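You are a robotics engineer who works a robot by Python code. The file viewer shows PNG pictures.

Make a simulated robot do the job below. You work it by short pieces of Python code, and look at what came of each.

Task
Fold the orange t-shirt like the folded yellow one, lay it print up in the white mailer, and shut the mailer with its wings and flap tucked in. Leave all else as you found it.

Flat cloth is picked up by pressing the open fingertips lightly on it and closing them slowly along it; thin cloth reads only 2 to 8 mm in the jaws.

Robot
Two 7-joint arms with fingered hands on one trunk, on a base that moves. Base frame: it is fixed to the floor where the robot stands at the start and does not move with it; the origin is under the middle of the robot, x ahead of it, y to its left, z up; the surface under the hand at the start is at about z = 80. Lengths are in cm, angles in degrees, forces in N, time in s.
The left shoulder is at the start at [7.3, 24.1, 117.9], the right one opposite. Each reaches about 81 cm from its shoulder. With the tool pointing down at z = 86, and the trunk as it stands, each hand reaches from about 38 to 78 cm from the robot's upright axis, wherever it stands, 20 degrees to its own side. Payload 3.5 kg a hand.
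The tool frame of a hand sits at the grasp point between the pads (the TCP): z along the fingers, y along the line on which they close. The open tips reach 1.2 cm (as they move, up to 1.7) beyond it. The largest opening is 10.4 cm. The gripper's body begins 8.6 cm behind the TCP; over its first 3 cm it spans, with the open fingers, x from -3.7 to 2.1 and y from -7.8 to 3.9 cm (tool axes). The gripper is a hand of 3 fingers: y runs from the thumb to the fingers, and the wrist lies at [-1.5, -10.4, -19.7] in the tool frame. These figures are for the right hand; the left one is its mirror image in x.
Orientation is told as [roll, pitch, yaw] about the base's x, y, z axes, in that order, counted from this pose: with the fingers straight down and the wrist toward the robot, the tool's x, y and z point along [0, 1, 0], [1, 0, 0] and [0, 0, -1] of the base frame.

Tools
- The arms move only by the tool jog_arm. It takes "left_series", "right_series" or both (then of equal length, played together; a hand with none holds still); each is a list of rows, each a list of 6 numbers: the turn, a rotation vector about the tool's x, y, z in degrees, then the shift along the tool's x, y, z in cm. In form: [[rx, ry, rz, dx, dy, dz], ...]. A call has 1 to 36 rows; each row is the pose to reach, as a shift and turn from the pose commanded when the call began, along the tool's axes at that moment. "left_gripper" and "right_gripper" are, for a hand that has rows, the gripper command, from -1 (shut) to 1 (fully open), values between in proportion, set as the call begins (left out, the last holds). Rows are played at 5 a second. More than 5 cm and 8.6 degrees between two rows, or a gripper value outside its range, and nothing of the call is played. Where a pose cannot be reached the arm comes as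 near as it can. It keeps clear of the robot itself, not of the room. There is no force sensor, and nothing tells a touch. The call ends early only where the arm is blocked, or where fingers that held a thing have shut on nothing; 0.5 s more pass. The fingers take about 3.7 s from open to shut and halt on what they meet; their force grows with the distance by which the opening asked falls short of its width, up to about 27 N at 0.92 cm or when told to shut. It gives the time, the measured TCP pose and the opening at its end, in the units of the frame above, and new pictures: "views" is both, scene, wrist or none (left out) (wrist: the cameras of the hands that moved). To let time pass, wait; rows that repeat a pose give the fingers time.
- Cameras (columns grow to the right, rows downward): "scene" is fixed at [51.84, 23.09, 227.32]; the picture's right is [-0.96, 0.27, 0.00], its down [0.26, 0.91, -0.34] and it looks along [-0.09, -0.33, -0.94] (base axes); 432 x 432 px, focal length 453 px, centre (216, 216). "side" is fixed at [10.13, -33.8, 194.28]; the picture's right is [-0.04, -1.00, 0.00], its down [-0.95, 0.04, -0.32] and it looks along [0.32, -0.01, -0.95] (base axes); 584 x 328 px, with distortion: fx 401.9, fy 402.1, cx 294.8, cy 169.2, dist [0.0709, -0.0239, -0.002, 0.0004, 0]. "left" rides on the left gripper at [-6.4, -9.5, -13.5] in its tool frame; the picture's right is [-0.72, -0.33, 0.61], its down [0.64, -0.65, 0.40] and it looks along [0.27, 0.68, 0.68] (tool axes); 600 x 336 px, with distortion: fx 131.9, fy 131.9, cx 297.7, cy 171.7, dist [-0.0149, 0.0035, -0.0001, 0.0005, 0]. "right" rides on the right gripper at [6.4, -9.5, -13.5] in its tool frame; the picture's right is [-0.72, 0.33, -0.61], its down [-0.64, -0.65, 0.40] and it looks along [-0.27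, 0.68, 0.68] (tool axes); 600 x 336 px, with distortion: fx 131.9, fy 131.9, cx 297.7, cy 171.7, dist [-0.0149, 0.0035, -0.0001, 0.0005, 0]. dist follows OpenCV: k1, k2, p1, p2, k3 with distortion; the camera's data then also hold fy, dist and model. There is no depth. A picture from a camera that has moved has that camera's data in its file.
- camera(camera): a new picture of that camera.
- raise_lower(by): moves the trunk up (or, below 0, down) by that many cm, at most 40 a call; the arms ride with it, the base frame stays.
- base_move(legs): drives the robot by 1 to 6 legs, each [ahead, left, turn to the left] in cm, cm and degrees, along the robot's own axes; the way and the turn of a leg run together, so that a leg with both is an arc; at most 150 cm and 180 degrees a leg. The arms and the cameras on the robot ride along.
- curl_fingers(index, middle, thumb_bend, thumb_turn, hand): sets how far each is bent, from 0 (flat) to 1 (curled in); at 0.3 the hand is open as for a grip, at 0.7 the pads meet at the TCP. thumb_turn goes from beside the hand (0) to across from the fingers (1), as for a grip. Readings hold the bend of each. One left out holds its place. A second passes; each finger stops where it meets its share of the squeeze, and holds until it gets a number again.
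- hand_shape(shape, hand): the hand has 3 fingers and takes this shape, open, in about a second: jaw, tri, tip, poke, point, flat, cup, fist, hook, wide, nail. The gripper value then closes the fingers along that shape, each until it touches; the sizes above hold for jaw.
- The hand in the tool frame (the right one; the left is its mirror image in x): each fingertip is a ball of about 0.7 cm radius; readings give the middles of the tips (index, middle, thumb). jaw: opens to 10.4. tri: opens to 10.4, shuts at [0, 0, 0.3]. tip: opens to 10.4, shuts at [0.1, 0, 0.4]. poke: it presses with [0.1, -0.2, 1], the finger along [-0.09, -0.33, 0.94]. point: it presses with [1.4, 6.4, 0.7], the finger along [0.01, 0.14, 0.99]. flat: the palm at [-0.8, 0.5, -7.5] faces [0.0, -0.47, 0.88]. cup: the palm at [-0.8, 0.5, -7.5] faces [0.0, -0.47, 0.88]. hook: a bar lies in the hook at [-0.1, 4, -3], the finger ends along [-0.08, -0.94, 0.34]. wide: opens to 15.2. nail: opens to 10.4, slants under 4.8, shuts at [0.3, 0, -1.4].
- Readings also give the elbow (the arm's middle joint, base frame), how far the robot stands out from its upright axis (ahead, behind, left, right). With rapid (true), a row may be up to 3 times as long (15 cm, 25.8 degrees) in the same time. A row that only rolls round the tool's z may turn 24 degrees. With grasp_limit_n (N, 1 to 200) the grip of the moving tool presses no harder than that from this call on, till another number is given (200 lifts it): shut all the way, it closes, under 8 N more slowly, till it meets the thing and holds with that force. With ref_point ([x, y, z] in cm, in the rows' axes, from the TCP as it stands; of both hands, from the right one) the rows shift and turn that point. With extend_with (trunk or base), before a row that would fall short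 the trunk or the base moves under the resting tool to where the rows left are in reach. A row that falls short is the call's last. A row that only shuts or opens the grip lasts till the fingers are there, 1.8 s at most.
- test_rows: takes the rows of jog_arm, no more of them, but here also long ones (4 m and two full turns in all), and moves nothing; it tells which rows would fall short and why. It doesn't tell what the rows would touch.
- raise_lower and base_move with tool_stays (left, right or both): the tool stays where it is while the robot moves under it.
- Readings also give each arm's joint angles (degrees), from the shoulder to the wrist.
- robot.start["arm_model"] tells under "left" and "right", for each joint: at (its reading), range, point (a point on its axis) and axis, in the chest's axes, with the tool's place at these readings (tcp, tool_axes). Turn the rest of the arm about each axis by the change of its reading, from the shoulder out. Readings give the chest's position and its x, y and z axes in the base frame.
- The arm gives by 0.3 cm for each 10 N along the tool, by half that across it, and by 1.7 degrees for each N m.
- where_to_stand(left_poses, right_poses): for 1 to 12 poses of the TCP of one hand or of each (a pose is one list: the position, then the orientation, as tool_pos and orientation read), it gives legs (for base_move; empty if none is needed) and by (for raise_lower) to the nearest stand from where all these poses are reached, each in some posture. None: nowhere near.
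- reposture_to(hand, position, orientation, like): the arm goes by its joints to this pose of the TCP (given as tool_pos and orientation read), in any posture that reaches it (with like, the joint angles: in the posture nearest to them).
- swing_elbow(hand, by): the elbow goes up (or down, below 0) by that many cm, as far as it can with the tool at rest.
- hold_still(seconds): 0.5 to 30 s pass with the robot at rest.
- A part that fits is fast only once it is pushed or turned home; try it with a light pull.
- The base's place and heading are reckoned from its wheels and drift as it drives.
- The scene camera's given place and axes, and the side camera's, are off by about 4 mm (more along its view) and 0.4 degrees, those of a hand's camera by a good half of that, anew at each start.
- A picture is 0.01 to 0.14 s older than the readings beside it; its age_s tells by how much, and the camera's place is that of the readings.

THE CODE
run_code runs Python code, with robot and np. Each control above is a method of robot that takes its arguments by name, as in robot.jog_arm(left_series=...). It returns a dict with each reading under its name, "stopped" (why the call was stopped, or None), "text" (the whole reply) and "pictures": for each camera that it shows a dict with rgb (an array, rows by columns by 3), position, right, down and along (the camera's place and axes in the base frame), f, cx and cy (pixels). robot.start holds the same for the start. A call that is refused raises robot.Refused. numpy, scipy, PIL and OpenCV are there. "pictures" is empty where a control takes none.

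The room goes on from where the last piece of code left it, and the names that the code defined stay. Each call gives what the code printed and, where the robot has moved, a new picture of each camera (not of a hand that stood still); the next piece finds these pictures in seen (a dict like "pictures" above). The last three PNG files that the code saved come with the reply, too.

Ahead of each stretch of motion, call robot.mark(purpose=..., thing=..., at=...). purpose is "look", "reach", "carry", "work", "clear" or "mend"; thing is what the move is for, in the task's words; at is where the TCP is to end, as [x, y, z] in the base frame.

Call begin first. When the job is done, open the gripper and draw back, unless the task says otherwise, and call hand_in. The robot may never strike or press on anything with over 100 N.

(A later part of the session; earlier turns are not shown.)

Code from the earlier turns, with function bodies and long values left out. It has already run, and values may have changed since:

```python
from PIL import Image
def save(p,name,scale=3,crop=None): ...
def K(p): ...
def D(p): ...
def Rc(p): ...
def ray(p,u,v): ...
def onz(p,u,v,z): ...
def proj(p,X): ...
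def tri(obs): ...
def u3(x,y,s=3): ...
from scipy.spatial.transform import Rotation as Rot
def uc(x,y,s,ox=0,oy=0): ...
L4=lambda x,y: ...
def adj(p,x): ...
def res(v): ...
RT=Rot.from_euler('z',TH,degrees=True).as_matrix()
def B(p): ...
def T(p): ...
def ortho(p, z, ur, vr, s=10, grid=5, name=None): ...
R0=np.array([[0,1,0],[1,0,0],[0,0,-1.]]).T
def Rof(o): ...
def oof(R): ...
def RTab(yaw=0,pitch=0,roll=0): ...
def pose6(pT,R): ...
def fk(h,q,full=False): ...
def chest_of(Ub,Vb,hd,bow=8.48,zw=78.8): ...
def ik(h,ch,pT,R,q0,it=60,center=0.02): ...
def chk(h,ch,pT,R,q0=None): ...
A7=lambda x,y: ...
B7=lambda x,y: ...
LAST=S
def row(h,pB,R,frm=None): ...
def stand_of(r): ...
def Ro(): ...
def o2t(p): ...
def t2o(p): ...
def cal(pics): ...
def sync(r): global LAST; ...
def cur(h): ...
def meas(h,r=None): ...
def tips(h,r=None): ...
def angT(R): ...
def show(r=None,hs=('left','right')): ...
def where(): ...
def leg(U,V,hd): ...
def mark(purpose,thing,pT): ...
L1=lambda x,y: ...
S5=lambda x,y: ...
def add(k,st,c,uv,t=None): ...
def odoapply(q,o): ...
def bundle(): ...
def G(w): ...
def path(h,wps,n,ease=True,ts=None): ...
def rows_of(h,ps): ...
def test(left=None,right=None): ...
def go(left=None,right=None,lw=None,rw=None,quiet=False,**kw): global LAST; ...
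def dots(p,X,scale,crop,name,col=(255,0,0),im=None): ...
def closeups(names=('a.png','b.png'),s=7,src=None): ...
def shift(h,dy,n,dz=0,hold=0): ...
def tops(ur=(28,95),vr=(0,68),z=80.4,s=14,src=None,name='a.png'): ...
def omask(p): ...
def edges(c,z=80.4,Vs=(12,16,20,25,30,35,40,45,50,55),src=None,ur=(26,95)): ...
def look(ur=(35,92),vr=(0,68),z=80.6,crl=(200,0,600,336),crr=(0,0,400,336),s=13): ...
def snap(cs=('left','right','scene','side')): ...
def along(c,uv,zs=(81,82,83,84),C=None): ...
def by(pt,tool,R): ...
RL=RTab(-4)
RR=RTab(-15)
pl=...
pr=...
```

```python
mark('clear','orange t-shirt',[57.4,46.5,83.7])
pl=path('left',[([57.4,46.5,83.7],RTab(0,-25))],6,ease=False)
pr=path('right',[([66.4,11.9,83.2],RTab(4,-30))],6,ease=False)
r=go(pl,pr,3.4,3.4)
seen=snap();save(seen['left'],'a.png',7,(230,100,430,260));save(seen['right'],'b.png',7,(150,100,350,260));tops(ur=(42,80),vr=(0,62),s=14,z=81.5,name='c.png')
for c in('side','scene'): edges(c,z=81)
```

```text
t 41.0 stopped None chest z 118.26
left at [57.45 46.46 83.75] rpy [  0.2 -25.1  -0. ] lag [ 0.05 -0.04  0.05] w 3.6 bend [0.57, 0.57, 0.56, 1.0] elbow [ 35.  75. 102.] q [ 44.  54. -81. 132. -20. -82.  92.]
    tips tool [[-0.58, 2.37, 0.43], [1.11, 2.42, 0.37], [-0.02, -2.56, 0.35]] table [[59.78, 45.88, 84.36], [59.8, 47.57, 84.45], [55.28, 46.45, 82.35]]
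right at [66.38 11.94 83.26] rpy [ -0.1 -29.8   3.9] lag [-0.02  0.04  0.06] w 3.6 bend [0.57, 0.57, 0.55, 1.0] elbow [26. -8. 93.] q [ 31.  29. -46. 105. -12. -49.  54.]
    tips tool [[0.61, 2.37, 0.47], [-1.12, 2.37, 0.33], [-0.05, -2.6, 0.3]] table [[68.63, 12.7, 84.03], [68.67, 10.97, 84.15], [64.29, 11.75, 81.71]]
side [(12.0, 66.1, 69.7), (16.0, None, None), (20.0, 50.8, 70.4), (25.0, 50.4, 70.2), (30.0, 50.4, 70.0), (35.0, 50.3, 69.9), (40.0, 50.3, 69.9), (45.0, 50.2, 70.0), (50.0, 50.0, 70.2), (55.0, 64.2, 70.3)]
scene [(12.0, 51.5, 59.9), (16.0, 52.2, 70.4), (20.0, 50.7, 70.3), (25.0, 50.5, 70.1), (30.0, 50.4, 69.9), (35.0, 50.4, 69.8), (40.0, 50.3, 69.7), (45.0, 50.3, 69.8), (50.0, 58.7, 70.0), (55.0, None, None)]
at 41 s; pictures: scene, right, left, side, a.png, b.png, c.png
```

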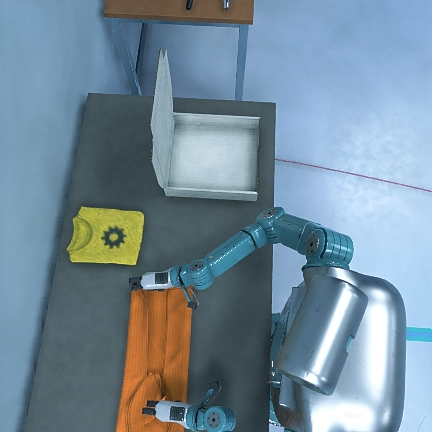

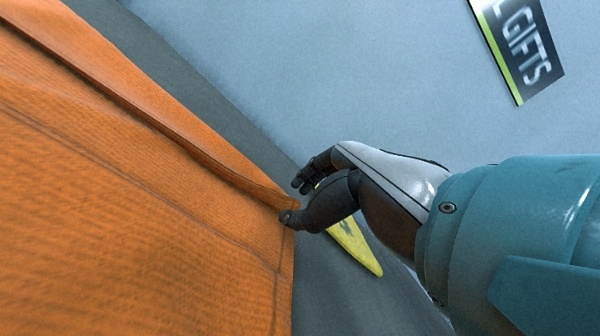

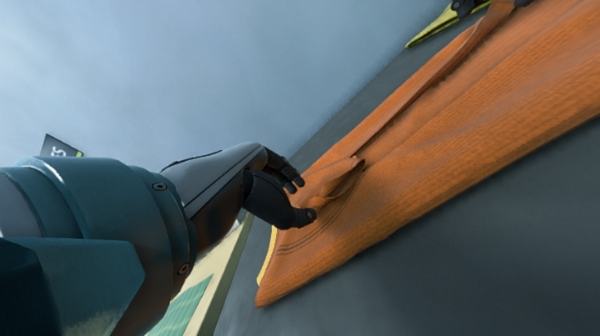

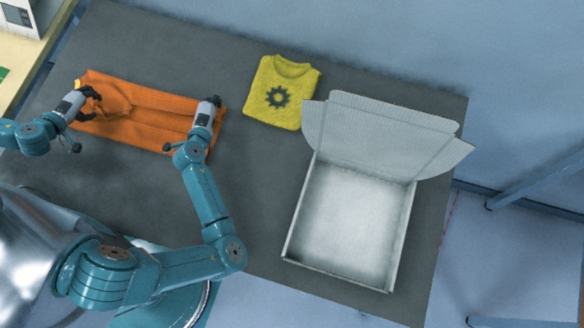

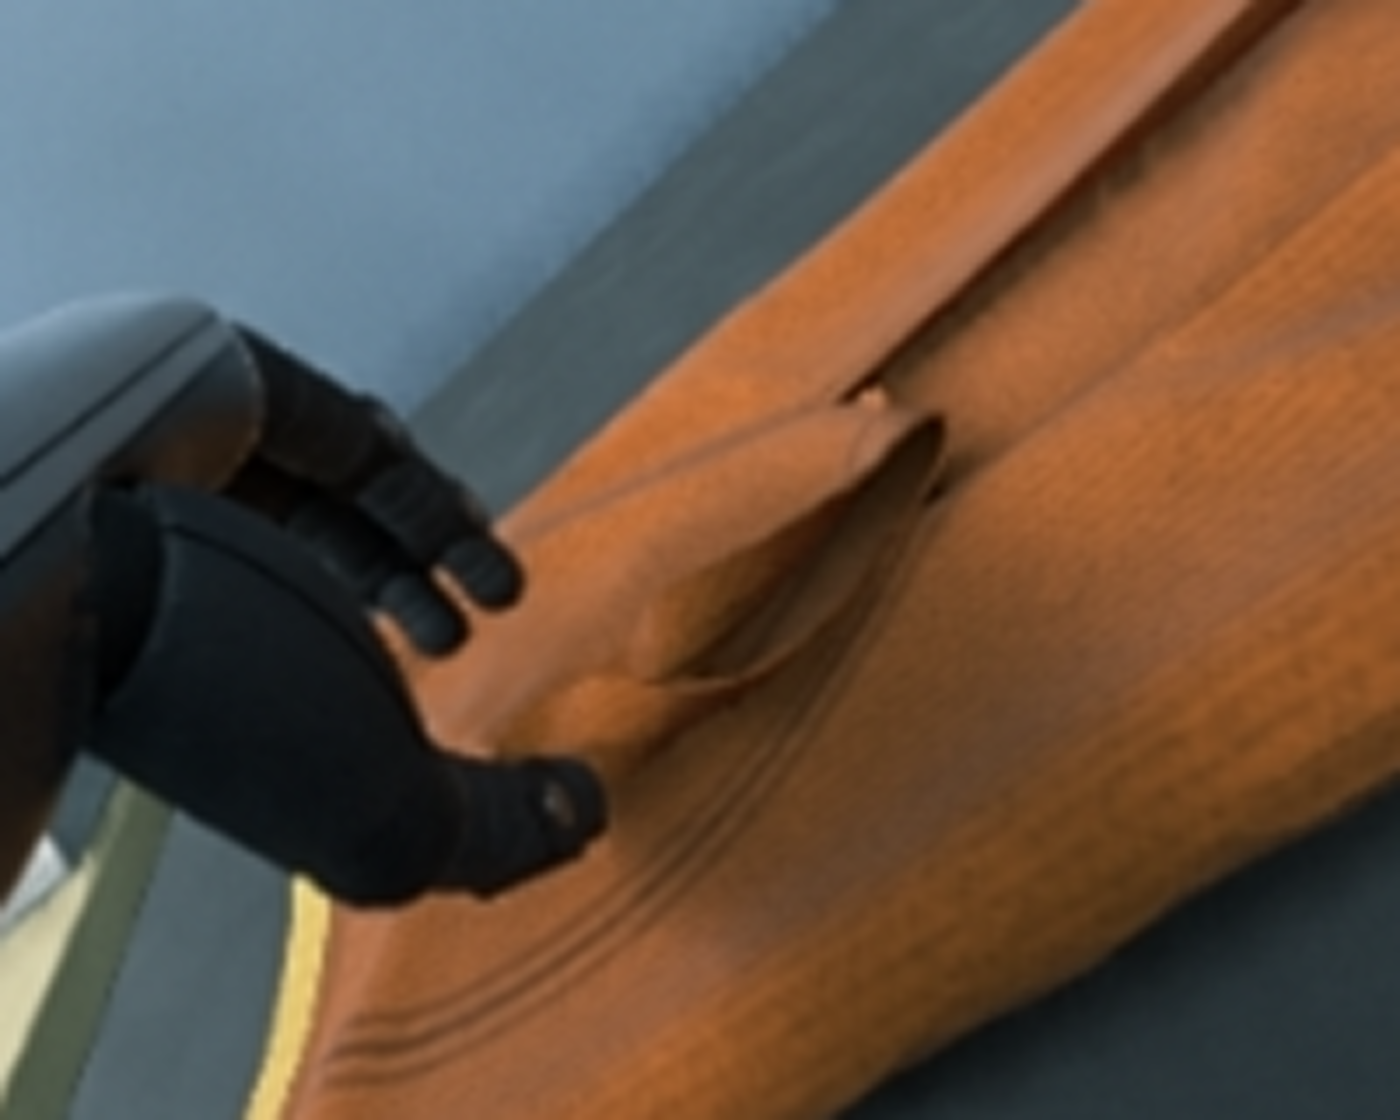

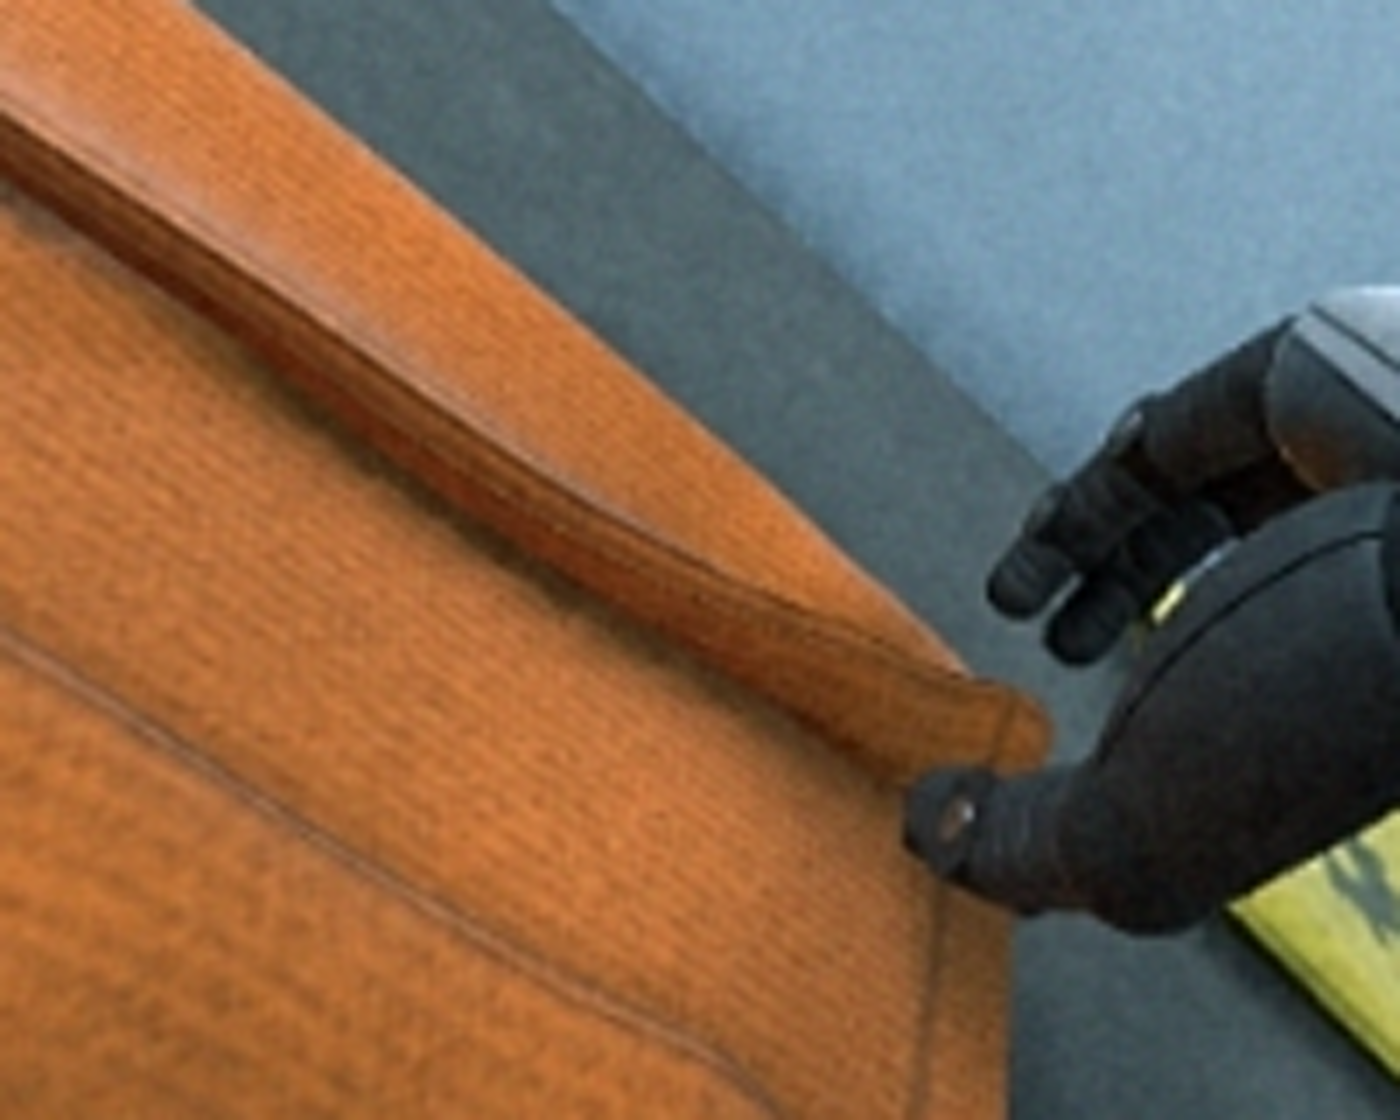

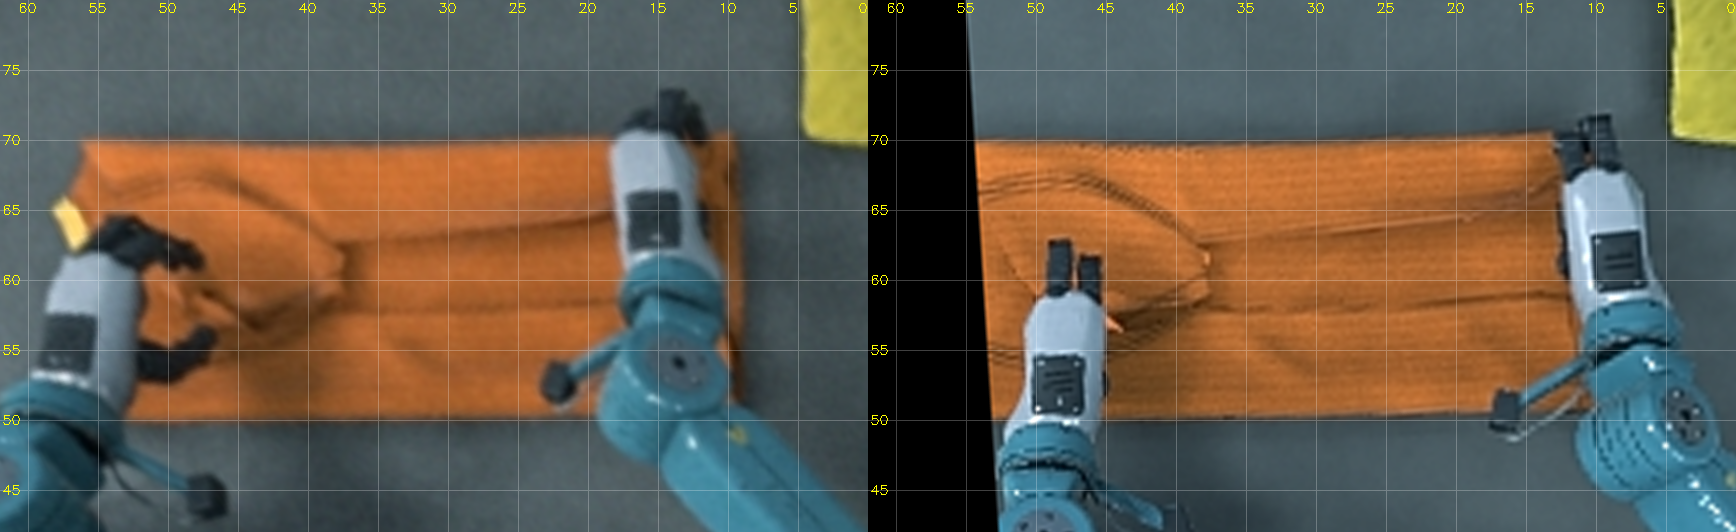

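```python
fl=(0.27,2.4,0.4);fr=(-0.25,2.37,0.4)
pl=path('left',[by([61.2,46.3,83.7],fl,RTab(0,-12)),by([61.0,46.0,82.45],fl,RTab(0,0)),by([57.5,46.4,82.4],fl,RTab(0,7)),by([53.6,47,82.3],fl,RTab(0,12)),by([53.2,47.2,85.3],fl,RTab(0,12))],17,ts=[1,2,3.2,4.6,5.6])
pr=path('right',[by([69.8,12,83.7],fr,RTab(3,-16)),by([69.4,12,82.9],fr,RTab(2,-3)),by([66.6,11.8,82.5],fr,RTab(0,5)),by([63.3,11.6,81.9],fr,RTab(0,10)),by([62.9,11.6,85],fr,RTab(0,10))],17,ts=[1,2,3.2,4.6,5.6])
if test(pl,pr):
    mark('work','orange t-shirt',pl[-1][0]);r=go(pl,pr)
    seen=snap();look(ur=(42,80),vr=(0,62),s=14,z=81.2)
    for c in('side','scene'): edges(c,z=81)
```

```text
['every row is in reach']
t 44.8 stopped None chest z 118.2
left at [50.94 46.94 86.19] rpy [-0.1 11.7 -0. ] lag [ 0.01  0.01 -0.  ] w 3.6 bend [0.57, 0.57, 0.56, 1.0] elbow [ 38.  76. 106.] q [ 58.  56. -69. 136.  39. -91.  80.]
    tips tool [[-0.58, 2.37, 0.43], [1.11, 2.42, 0.37], [-0.02, -2.56, 0.35]] table [[53.18, 46.36, 85.29], [53.24, 48.05, 85.34], [48.37, 46.92, 86.37]]
right at [60.7  11.86 85.86] rpy [-0.1 10.  -0. ] lag [0.07 0.01 0.05] w 3.57 bend [0.57, 0.57, 0.55, 1.0] elbow [34. -7. 98.] q [ 50.  26. -46. 104.  30. -93.  42.]
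    tips tool [[0.61, 2.37, 0.47], [-1.12, 2.37, 0.33], [-0.05, -2.6, 0.3]] table [[62.95, 12.47, 84.98], [62.98, 10.74, 85.13], [58.09, 11.81, 86.02]]
side [(12.0, 60.5, 70.2), (16.0, 50.6, 52.2), (20.0, 50.6, 55.9), (25.0, 50.4, 70.2), (30.0, 50.4, 70.0), (35.0, 50.5, 69.8), (40.0, 50.4, 69.8), (45.0, 50.1, 70.0), (50.0, 50.2, 70.2), (55.0, 54.8, 70.3)]
scene [(12.0, 50.8, 70.2), (16.0, 50.7, 70.1), (20.0, 50.7, 70.2), (25.0, 50.5, 70.1), (30.0, 50.5, 69.9), (35.0, 50.5, 69.8), (40.0, 50.4, 69.7), (45.0, 50.2, 69.8), (50.0, 58.3, 70.0), (55.0, None, None)]
at 45 s; pictures: scene, right, left, side, c.png, a.png, b.png
```

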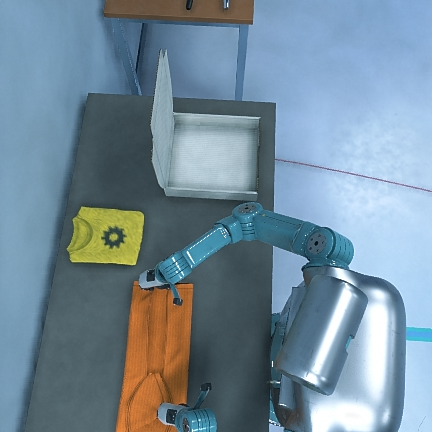

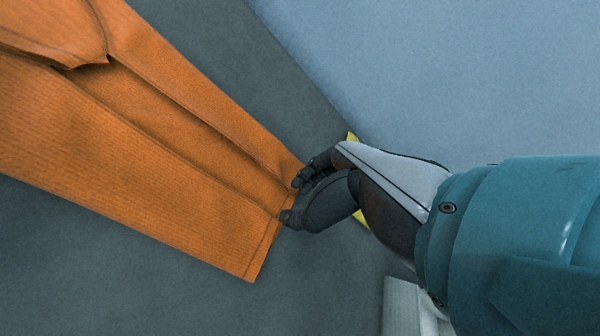

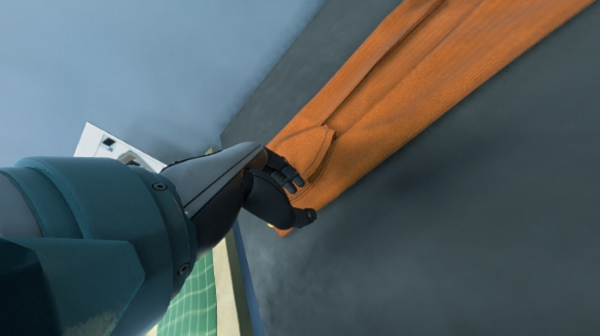

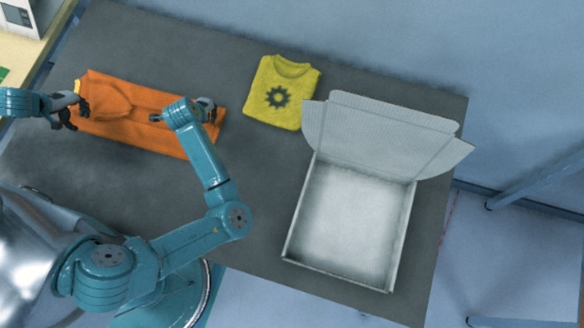

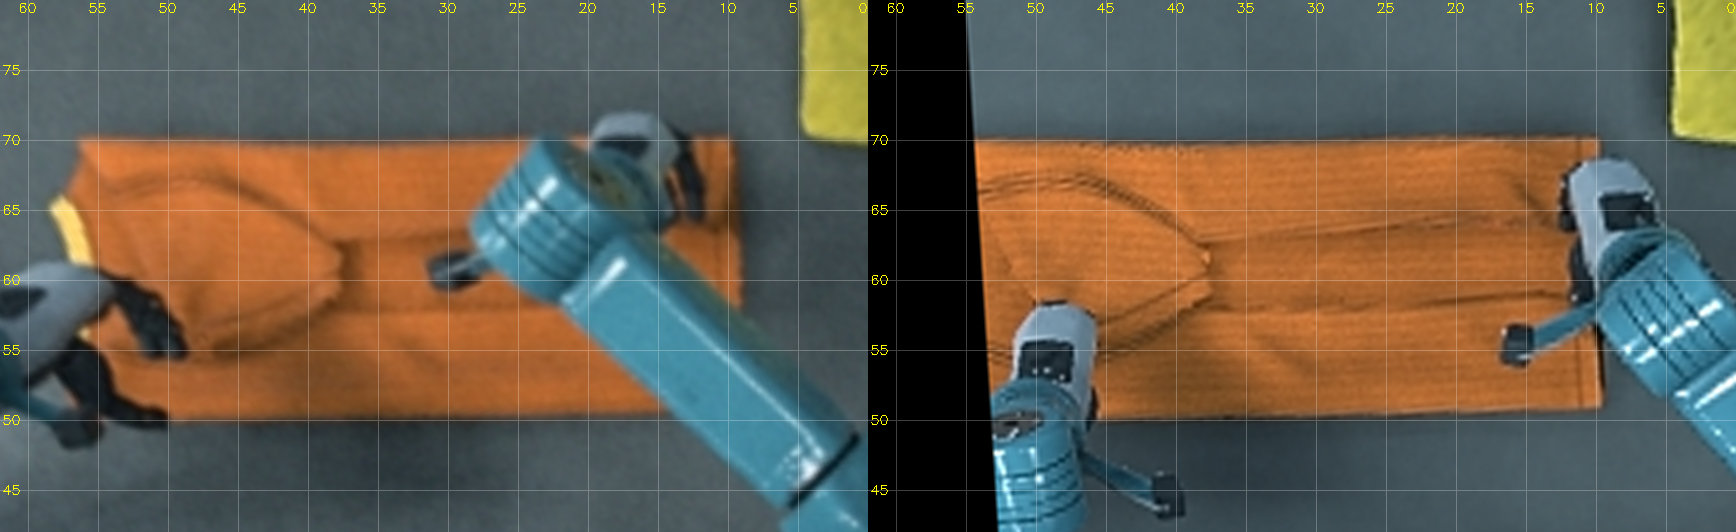

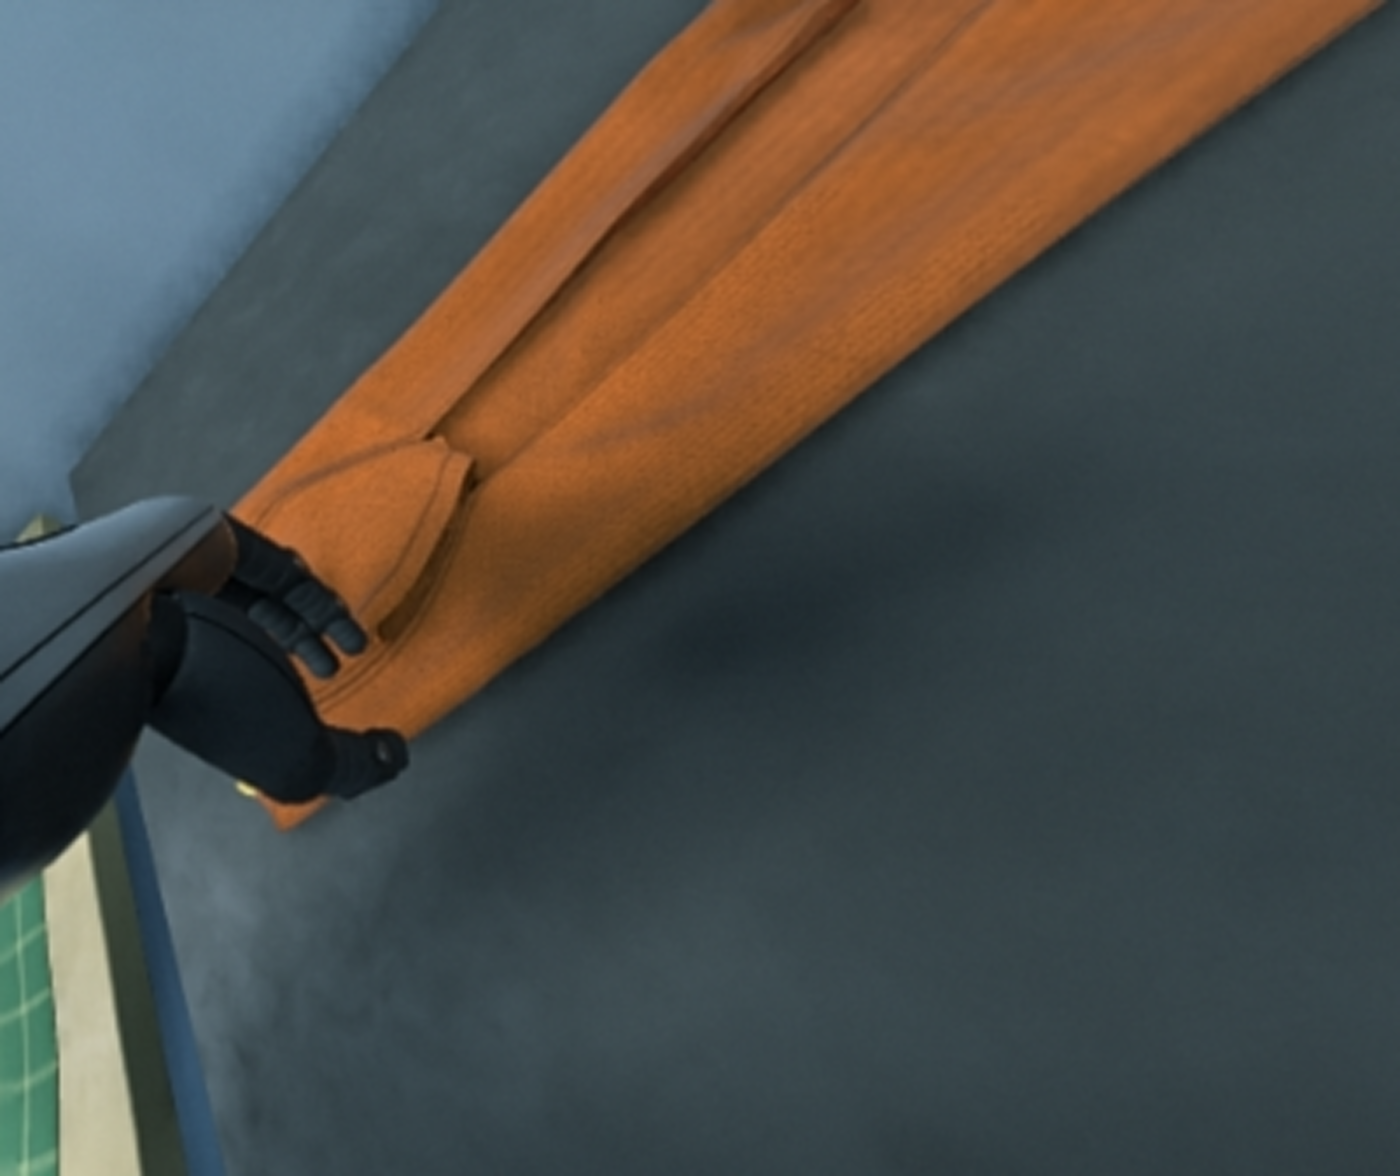

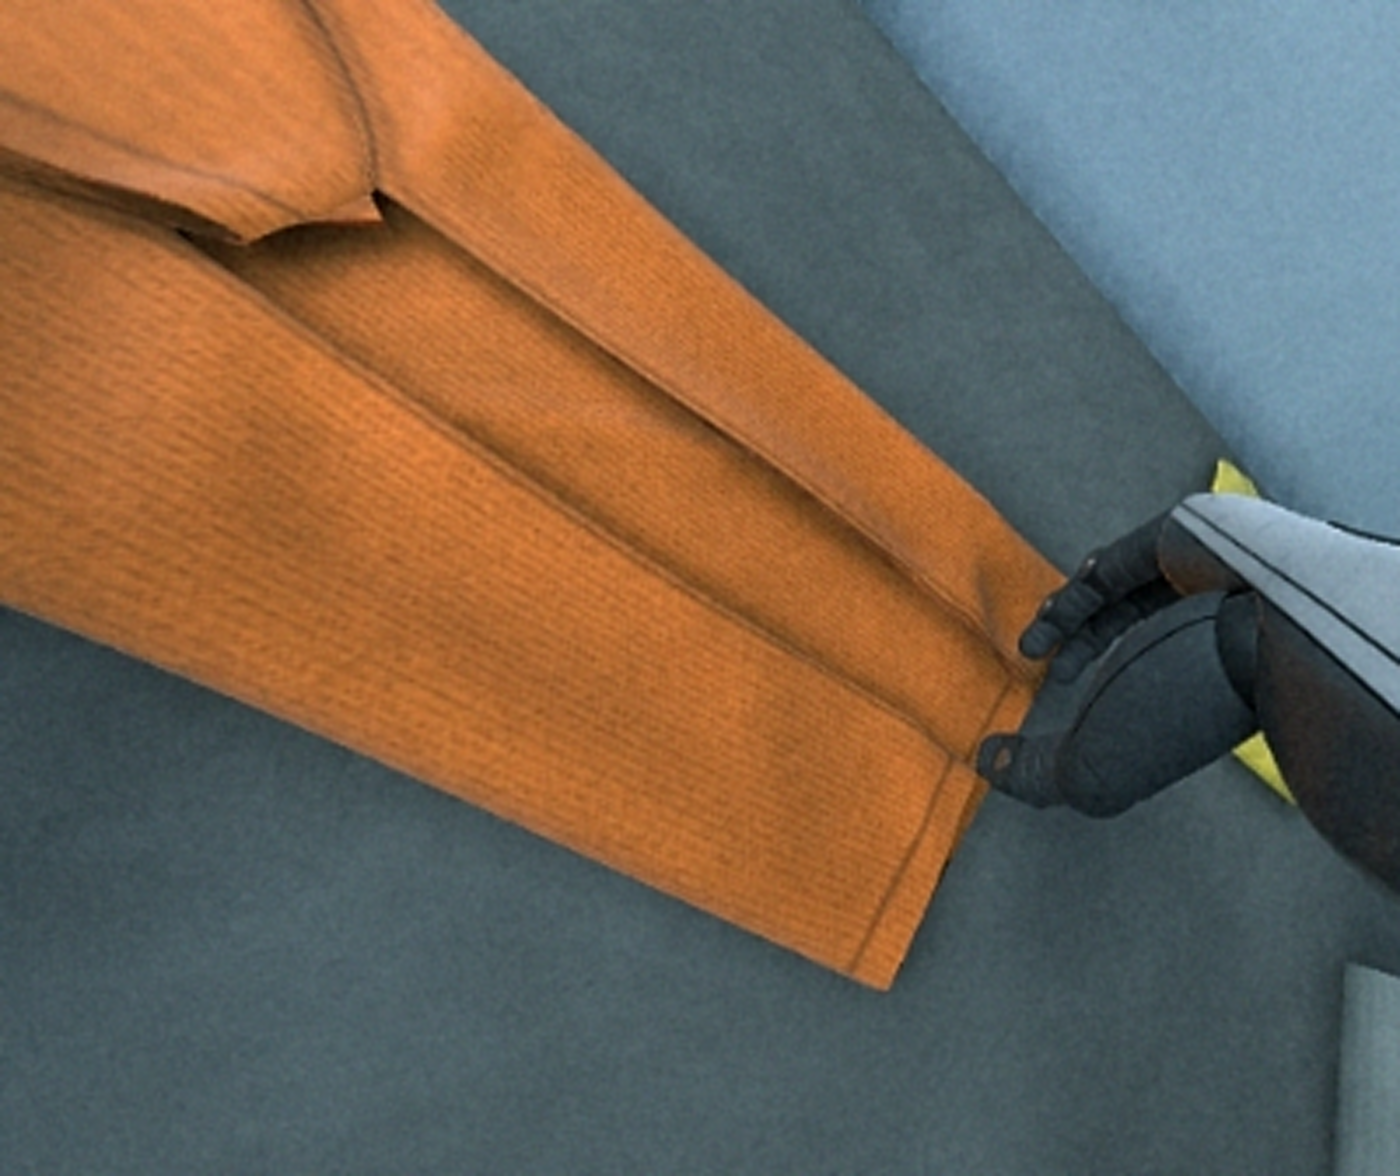

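```python
def RY(yaw,roll=0,pitch=0):  # yaw first, then tilt about the table's axes (roll about U, pitch about V)
    return RT@Rot.from_euler('zyx',[yaw,pitch,roll],degrees=True).as_matrix()@R0
def chestnow(): return (o2t(LAST['chest position']),Ro()@np.array(LAST['chest axes']).T)
ch=chestnow()
for pT,R in (([67.3,11.8,81.4],RY(-55)),([67.3,11.8,81.4],RY(-70)),([67.3,33,100],RY(-85,-10)),([67.3,53.5,84],RY(-100,-30))): chk('left',ch,pT,R)
for pT,R in (([53,11.8,81.4],RY(90)),([53,33,100],RY(80,-5)),([53,53.5,84],RY(70,0)),([53,53.5,84],RY(70,-20)),([53,53.5,84],RY(50,-10))): chk('right',ch,pT,R)
def longrows(h,wps): return [row(h,t2o(B(p)),Ro().T@R) for p,R in wps]
def tst(L=None,Rr=None):
    kw={}
    if L: kw['left_series']=longrows('left',L)
    if Rr: kw['right_series']=longrows('right',Rr)
    print([l for l in robot.test_rows(**kw)['text'].split('\n') if 'fingertips' not in l])
Lw=[([66,25,90],RY(-45)),([67.3,11.8,81.4],RY(-60)),([67.3,22,93],RY(-72,-4)),([67.3,33,100],RY(-85,-10)),([67.3,44,94],RY(-92,-20)),([67.3,53.5,84],RY(-100,-30))]
for ye,ro in((70,-20),(70,0),(55,-10)):
    Rw=[([54,10,87],RY(60)),([53,11.8,81.4],RY(90)),([53,22,93],RY(85,0)),([53,33,100],RY(80,ro/3)),([53,44,94],RY(75,ro*2/3)),([53,53.5,84],RY(ye,ro))]
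    tst(Lw,Rw)
```

```text
left [67.3, 11.8, 81.4] err 0.00 margin 11 [ 66. -12. -59.  44.  43. -52.  -2.] elbow [ 44.  42. 104.]
left [67.3, 11.8, 81.4] err 0.00 margin 8 [ 70. -15. -58.  31.  61. -51. -30.] elbow [ 45.  41. 106.]
left [67.3, 33, 100] err 0.00 margin 38 [ 73.  27. -47.  80.  90. -77. -38.] elbow [ 47.  63. 108.]
left [67.3, 53.5, 84] err 0.00 margin 20 [  64.   35.  -49.   28.  124.  -95. -115.] elbow [ 45.  67. 105.]
right [53, 11.8, 81.4] err 0.00 margin 26 [ 38.  29. -31.  96.  72. -89. -60.] elbow [29. -9. 95.]
right [53, 33, 100] err 0.00 margin 28 [ 76.   8. -59. 100.  73. -87.  -6.] elbow [ 43.   1. 108.]
right [53, 53.5, 84] err 0.00 margin 0 [ 64. -23. -75.  59.  48. -58.  -1.] elbow [ 39.  18. 103.]
right [53, 53.5, 84] err 16.27 margin 0 [ 75. -23. -86.  41.  57. -69.   0.] elbow [ 41.  18. 107.]
right [53, 53.5, 84] err 8.43 margin 0 [ 69. -23. -84.  55.  38. -68.  29.] elbow [ 40.  18. 105.]
['right hand would fall short: row 6 (row 6: joint 2 at its end (1 is at the shoulder); short by 6.9 cm and 4.0 degrees; no clear posture reaches the last pose from here; it does with the base 0.0 cm ahead and 10.0 to the left; with extend_with the robot looks for a place from which the rows are in reach)']
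['every row is in reach']
['right hand would fall short: row 6 (row 6: joint 2 at its end (1 is at the shoulder); short by 3.2 cm and 5.0 degrees; no clear posture reaches the last pose from here; it does with the base -7.1 cm ahead and 7.1 to the left; it does with the tool turned by [29.0, -5.0, -1.0] degrees about the base axes; with extend_with the robot looks for a place from which the rows are in reach)']
at 45 s; pictures: scene, side
```

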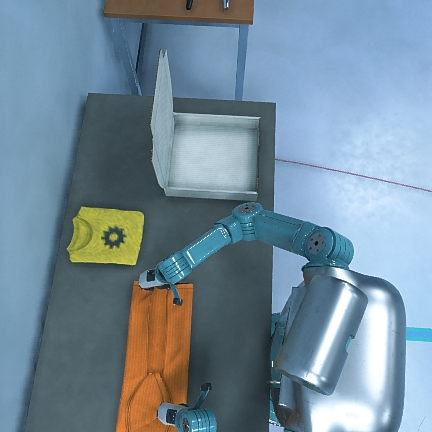

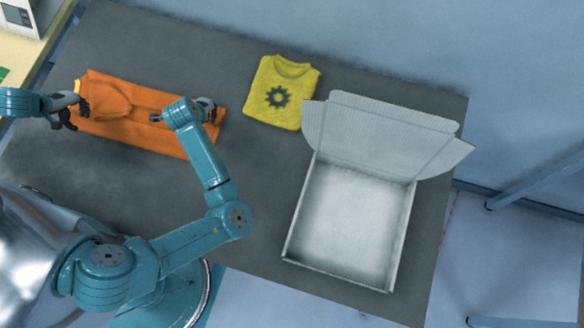

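```python
C=cal(seen)
print('device corner',T(onz(C['side'],*u3(245,238,6),80)),T(onz(C['side'],*u3(385,0,6),80)),T(onz(C['side'],*u3(0,170,6),80)))
a=ortho(C['side'],80.4,(44,76),(44,64),30,grid=2);b=ortho(C['scene'],80.6,(44,76),(4,20),30,grid=2);c=ortho(C['right'],80.6,(44,76),(4,20),30,grid=2)
Image.fromarray(np.hstack([a,b,c])).save('a.png')
```

```text
device corner [75.93 76.47 80.  ] [92.58 76.58 80.  ] [75.75 90.87 80.  ]
at 45 s; pictures: a.png
```

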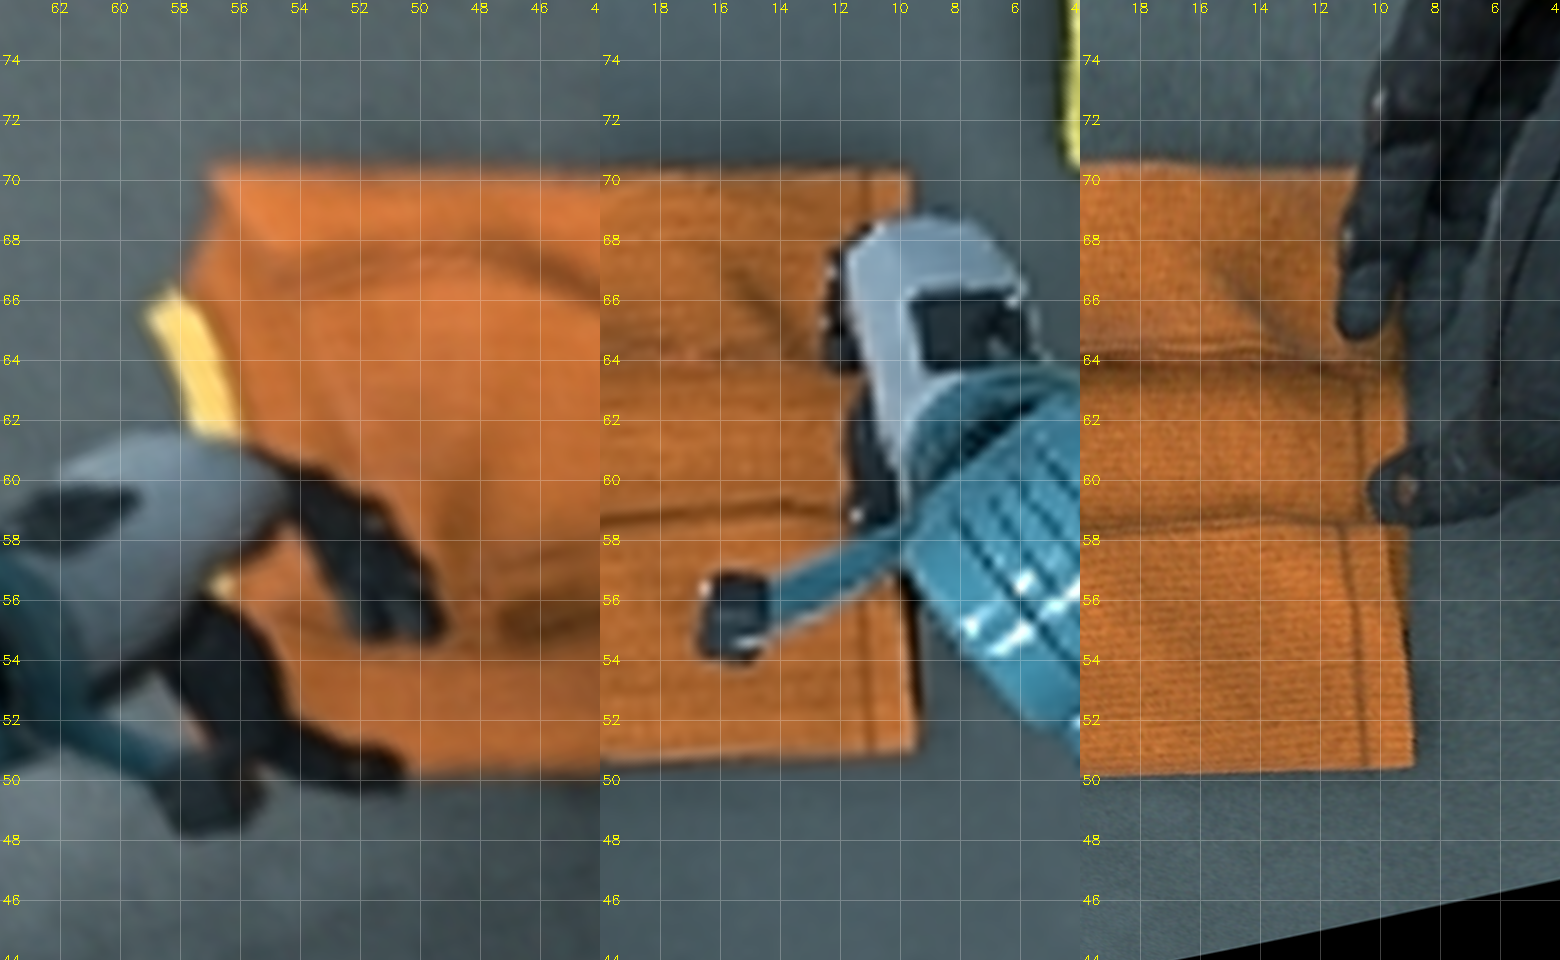

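```python
RL=RY(-62);RR=RY(90)
pl=path('left',[([60,32,88.5],RY(-25)),([66.5,14,85.5],RY(-58)),([67.3,11.4,83],RL),([67.3,11.4,81.2],RL)],20,ts=[1.5,3,3.7,4.4])
pr=path('right',[([55.5,10.5,86.3],RY(45)),([52.8,11.2,84.6],RY(86)),([52.6,11.4,83],RR),([52.6,11.4,81.2],RR)],20,ts=[1.5,3,3.7,4.4])
def steps(h,ps):
    q=[cur(h)]+ps;return round(max(np.linalg.norm(a[0]-b[0]) for a,b in zip(q,q[1:])),2),round(max(np.degrees(Rot.from_matrix(a[1].T@b[1]).magnitude()) for a,b in zip(q,q[1:])),2)
print(steps('left',pl),steps('right',pr))
if test(pl,pr):
    mark('reach','orange t-shirt',pl[-1][0]);r=go(pl,pr,3.0,3.0)
    seen=snap();closeups()
```

```text
(np.float64(4.18), np.float64(7.28)) (np.float64(0.8), np.float64(9.11))
['every row is in reach']
Traceback (most recent call last):
  File "code41", line 9, in <module>
    mark('reach','orange t-shirt',pl[-1][0]);r=go(pl,pr,3.0,3.0)
                                               ~~^^^^^^^^^^^^^^^
  File "code16", line 25, in go
    r=robot.jog_arm(**kw);LAST=r
Refused: row 9 steps farther than a row can; nothing moved
at 45 s; pictures: scene, side
```

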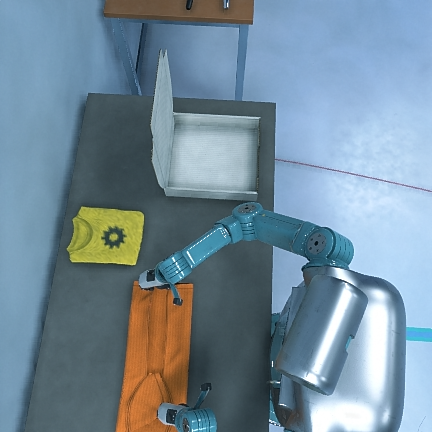

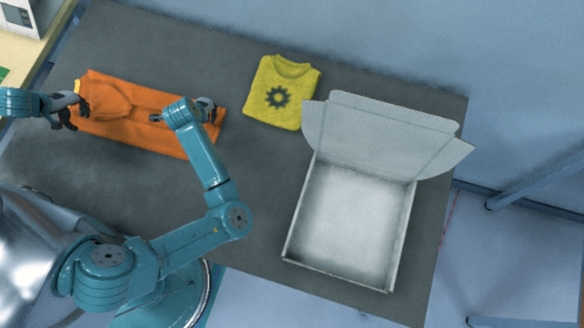

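```python
pl=path('left',[([60,32,88.5],RY(-25)),([66.5,14,85.5],RY(-58)),([67.3,11.4,83],RL),([67.3,11.4,81.2],RL)],23,ts=[1.5,3,3.7,4.4])
pr=path('right',[([55.5,10.5,86.3],RY(45)),([52.8,11.2,84.6],RY(86)),([52.6,11.4,83],RR),([52.6,11.4,81.2],RR)],23,ts=[1.5,3,3.7,4.4])
print(steps('left',pl),steps('right',pr))
mark('reach','orange t-shirt',pl[-1][0]);r=go(pl,pr,3.0,3.0)
seen=snap();closeups()
```

```text
(np.float64(3.6), np.float64(6.29)) (np.float64(0.7), np.float64(7.96))
t 49.8 stopped None chest z 118.25
left at [67.3  11.33 81.45] rpy [  0.1  -0.1 -61.7] lag [ 0.   -0.07  0.25] w 3.0 bend [0.58, 0.59, 0.58, 1.0] elbow [ 46.  42. 107.] q [ 76. -12. -83.  37.  73. -43.  -9.]
    tips tool [[-0.64, 2.16, 0.42], [1.06, 2.25, 0.36], [0.05, -2.29, 0.36]] table [[67.76, 9.13, 81.03], [69.3, 9.85, 81.1], [66.26, 13.37, 81.09]]
right at [52.66 11.5  81.53] rpy [-0.4 -0.2 90.2] lag [0.06 0.1  0.33] w 2.91 bend [0.59, 0.59, 0.59, 1.0] elbow [ 30. -13. 100.] q [ 48.  40. -50.  97.  85. -74. -58.]
    tips tool [[0.65, 2.25, 0.41], [-1.05, 2.18, 0.33], [0.08, -2.27, 0.28]] table [[52.0, 13.75, 81.12], [53.7, 13.69, 81.21], [52.59, 9.23, 81.24]]
at 50 s; pictures: scene, right, left, side, a.png, b.png
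```

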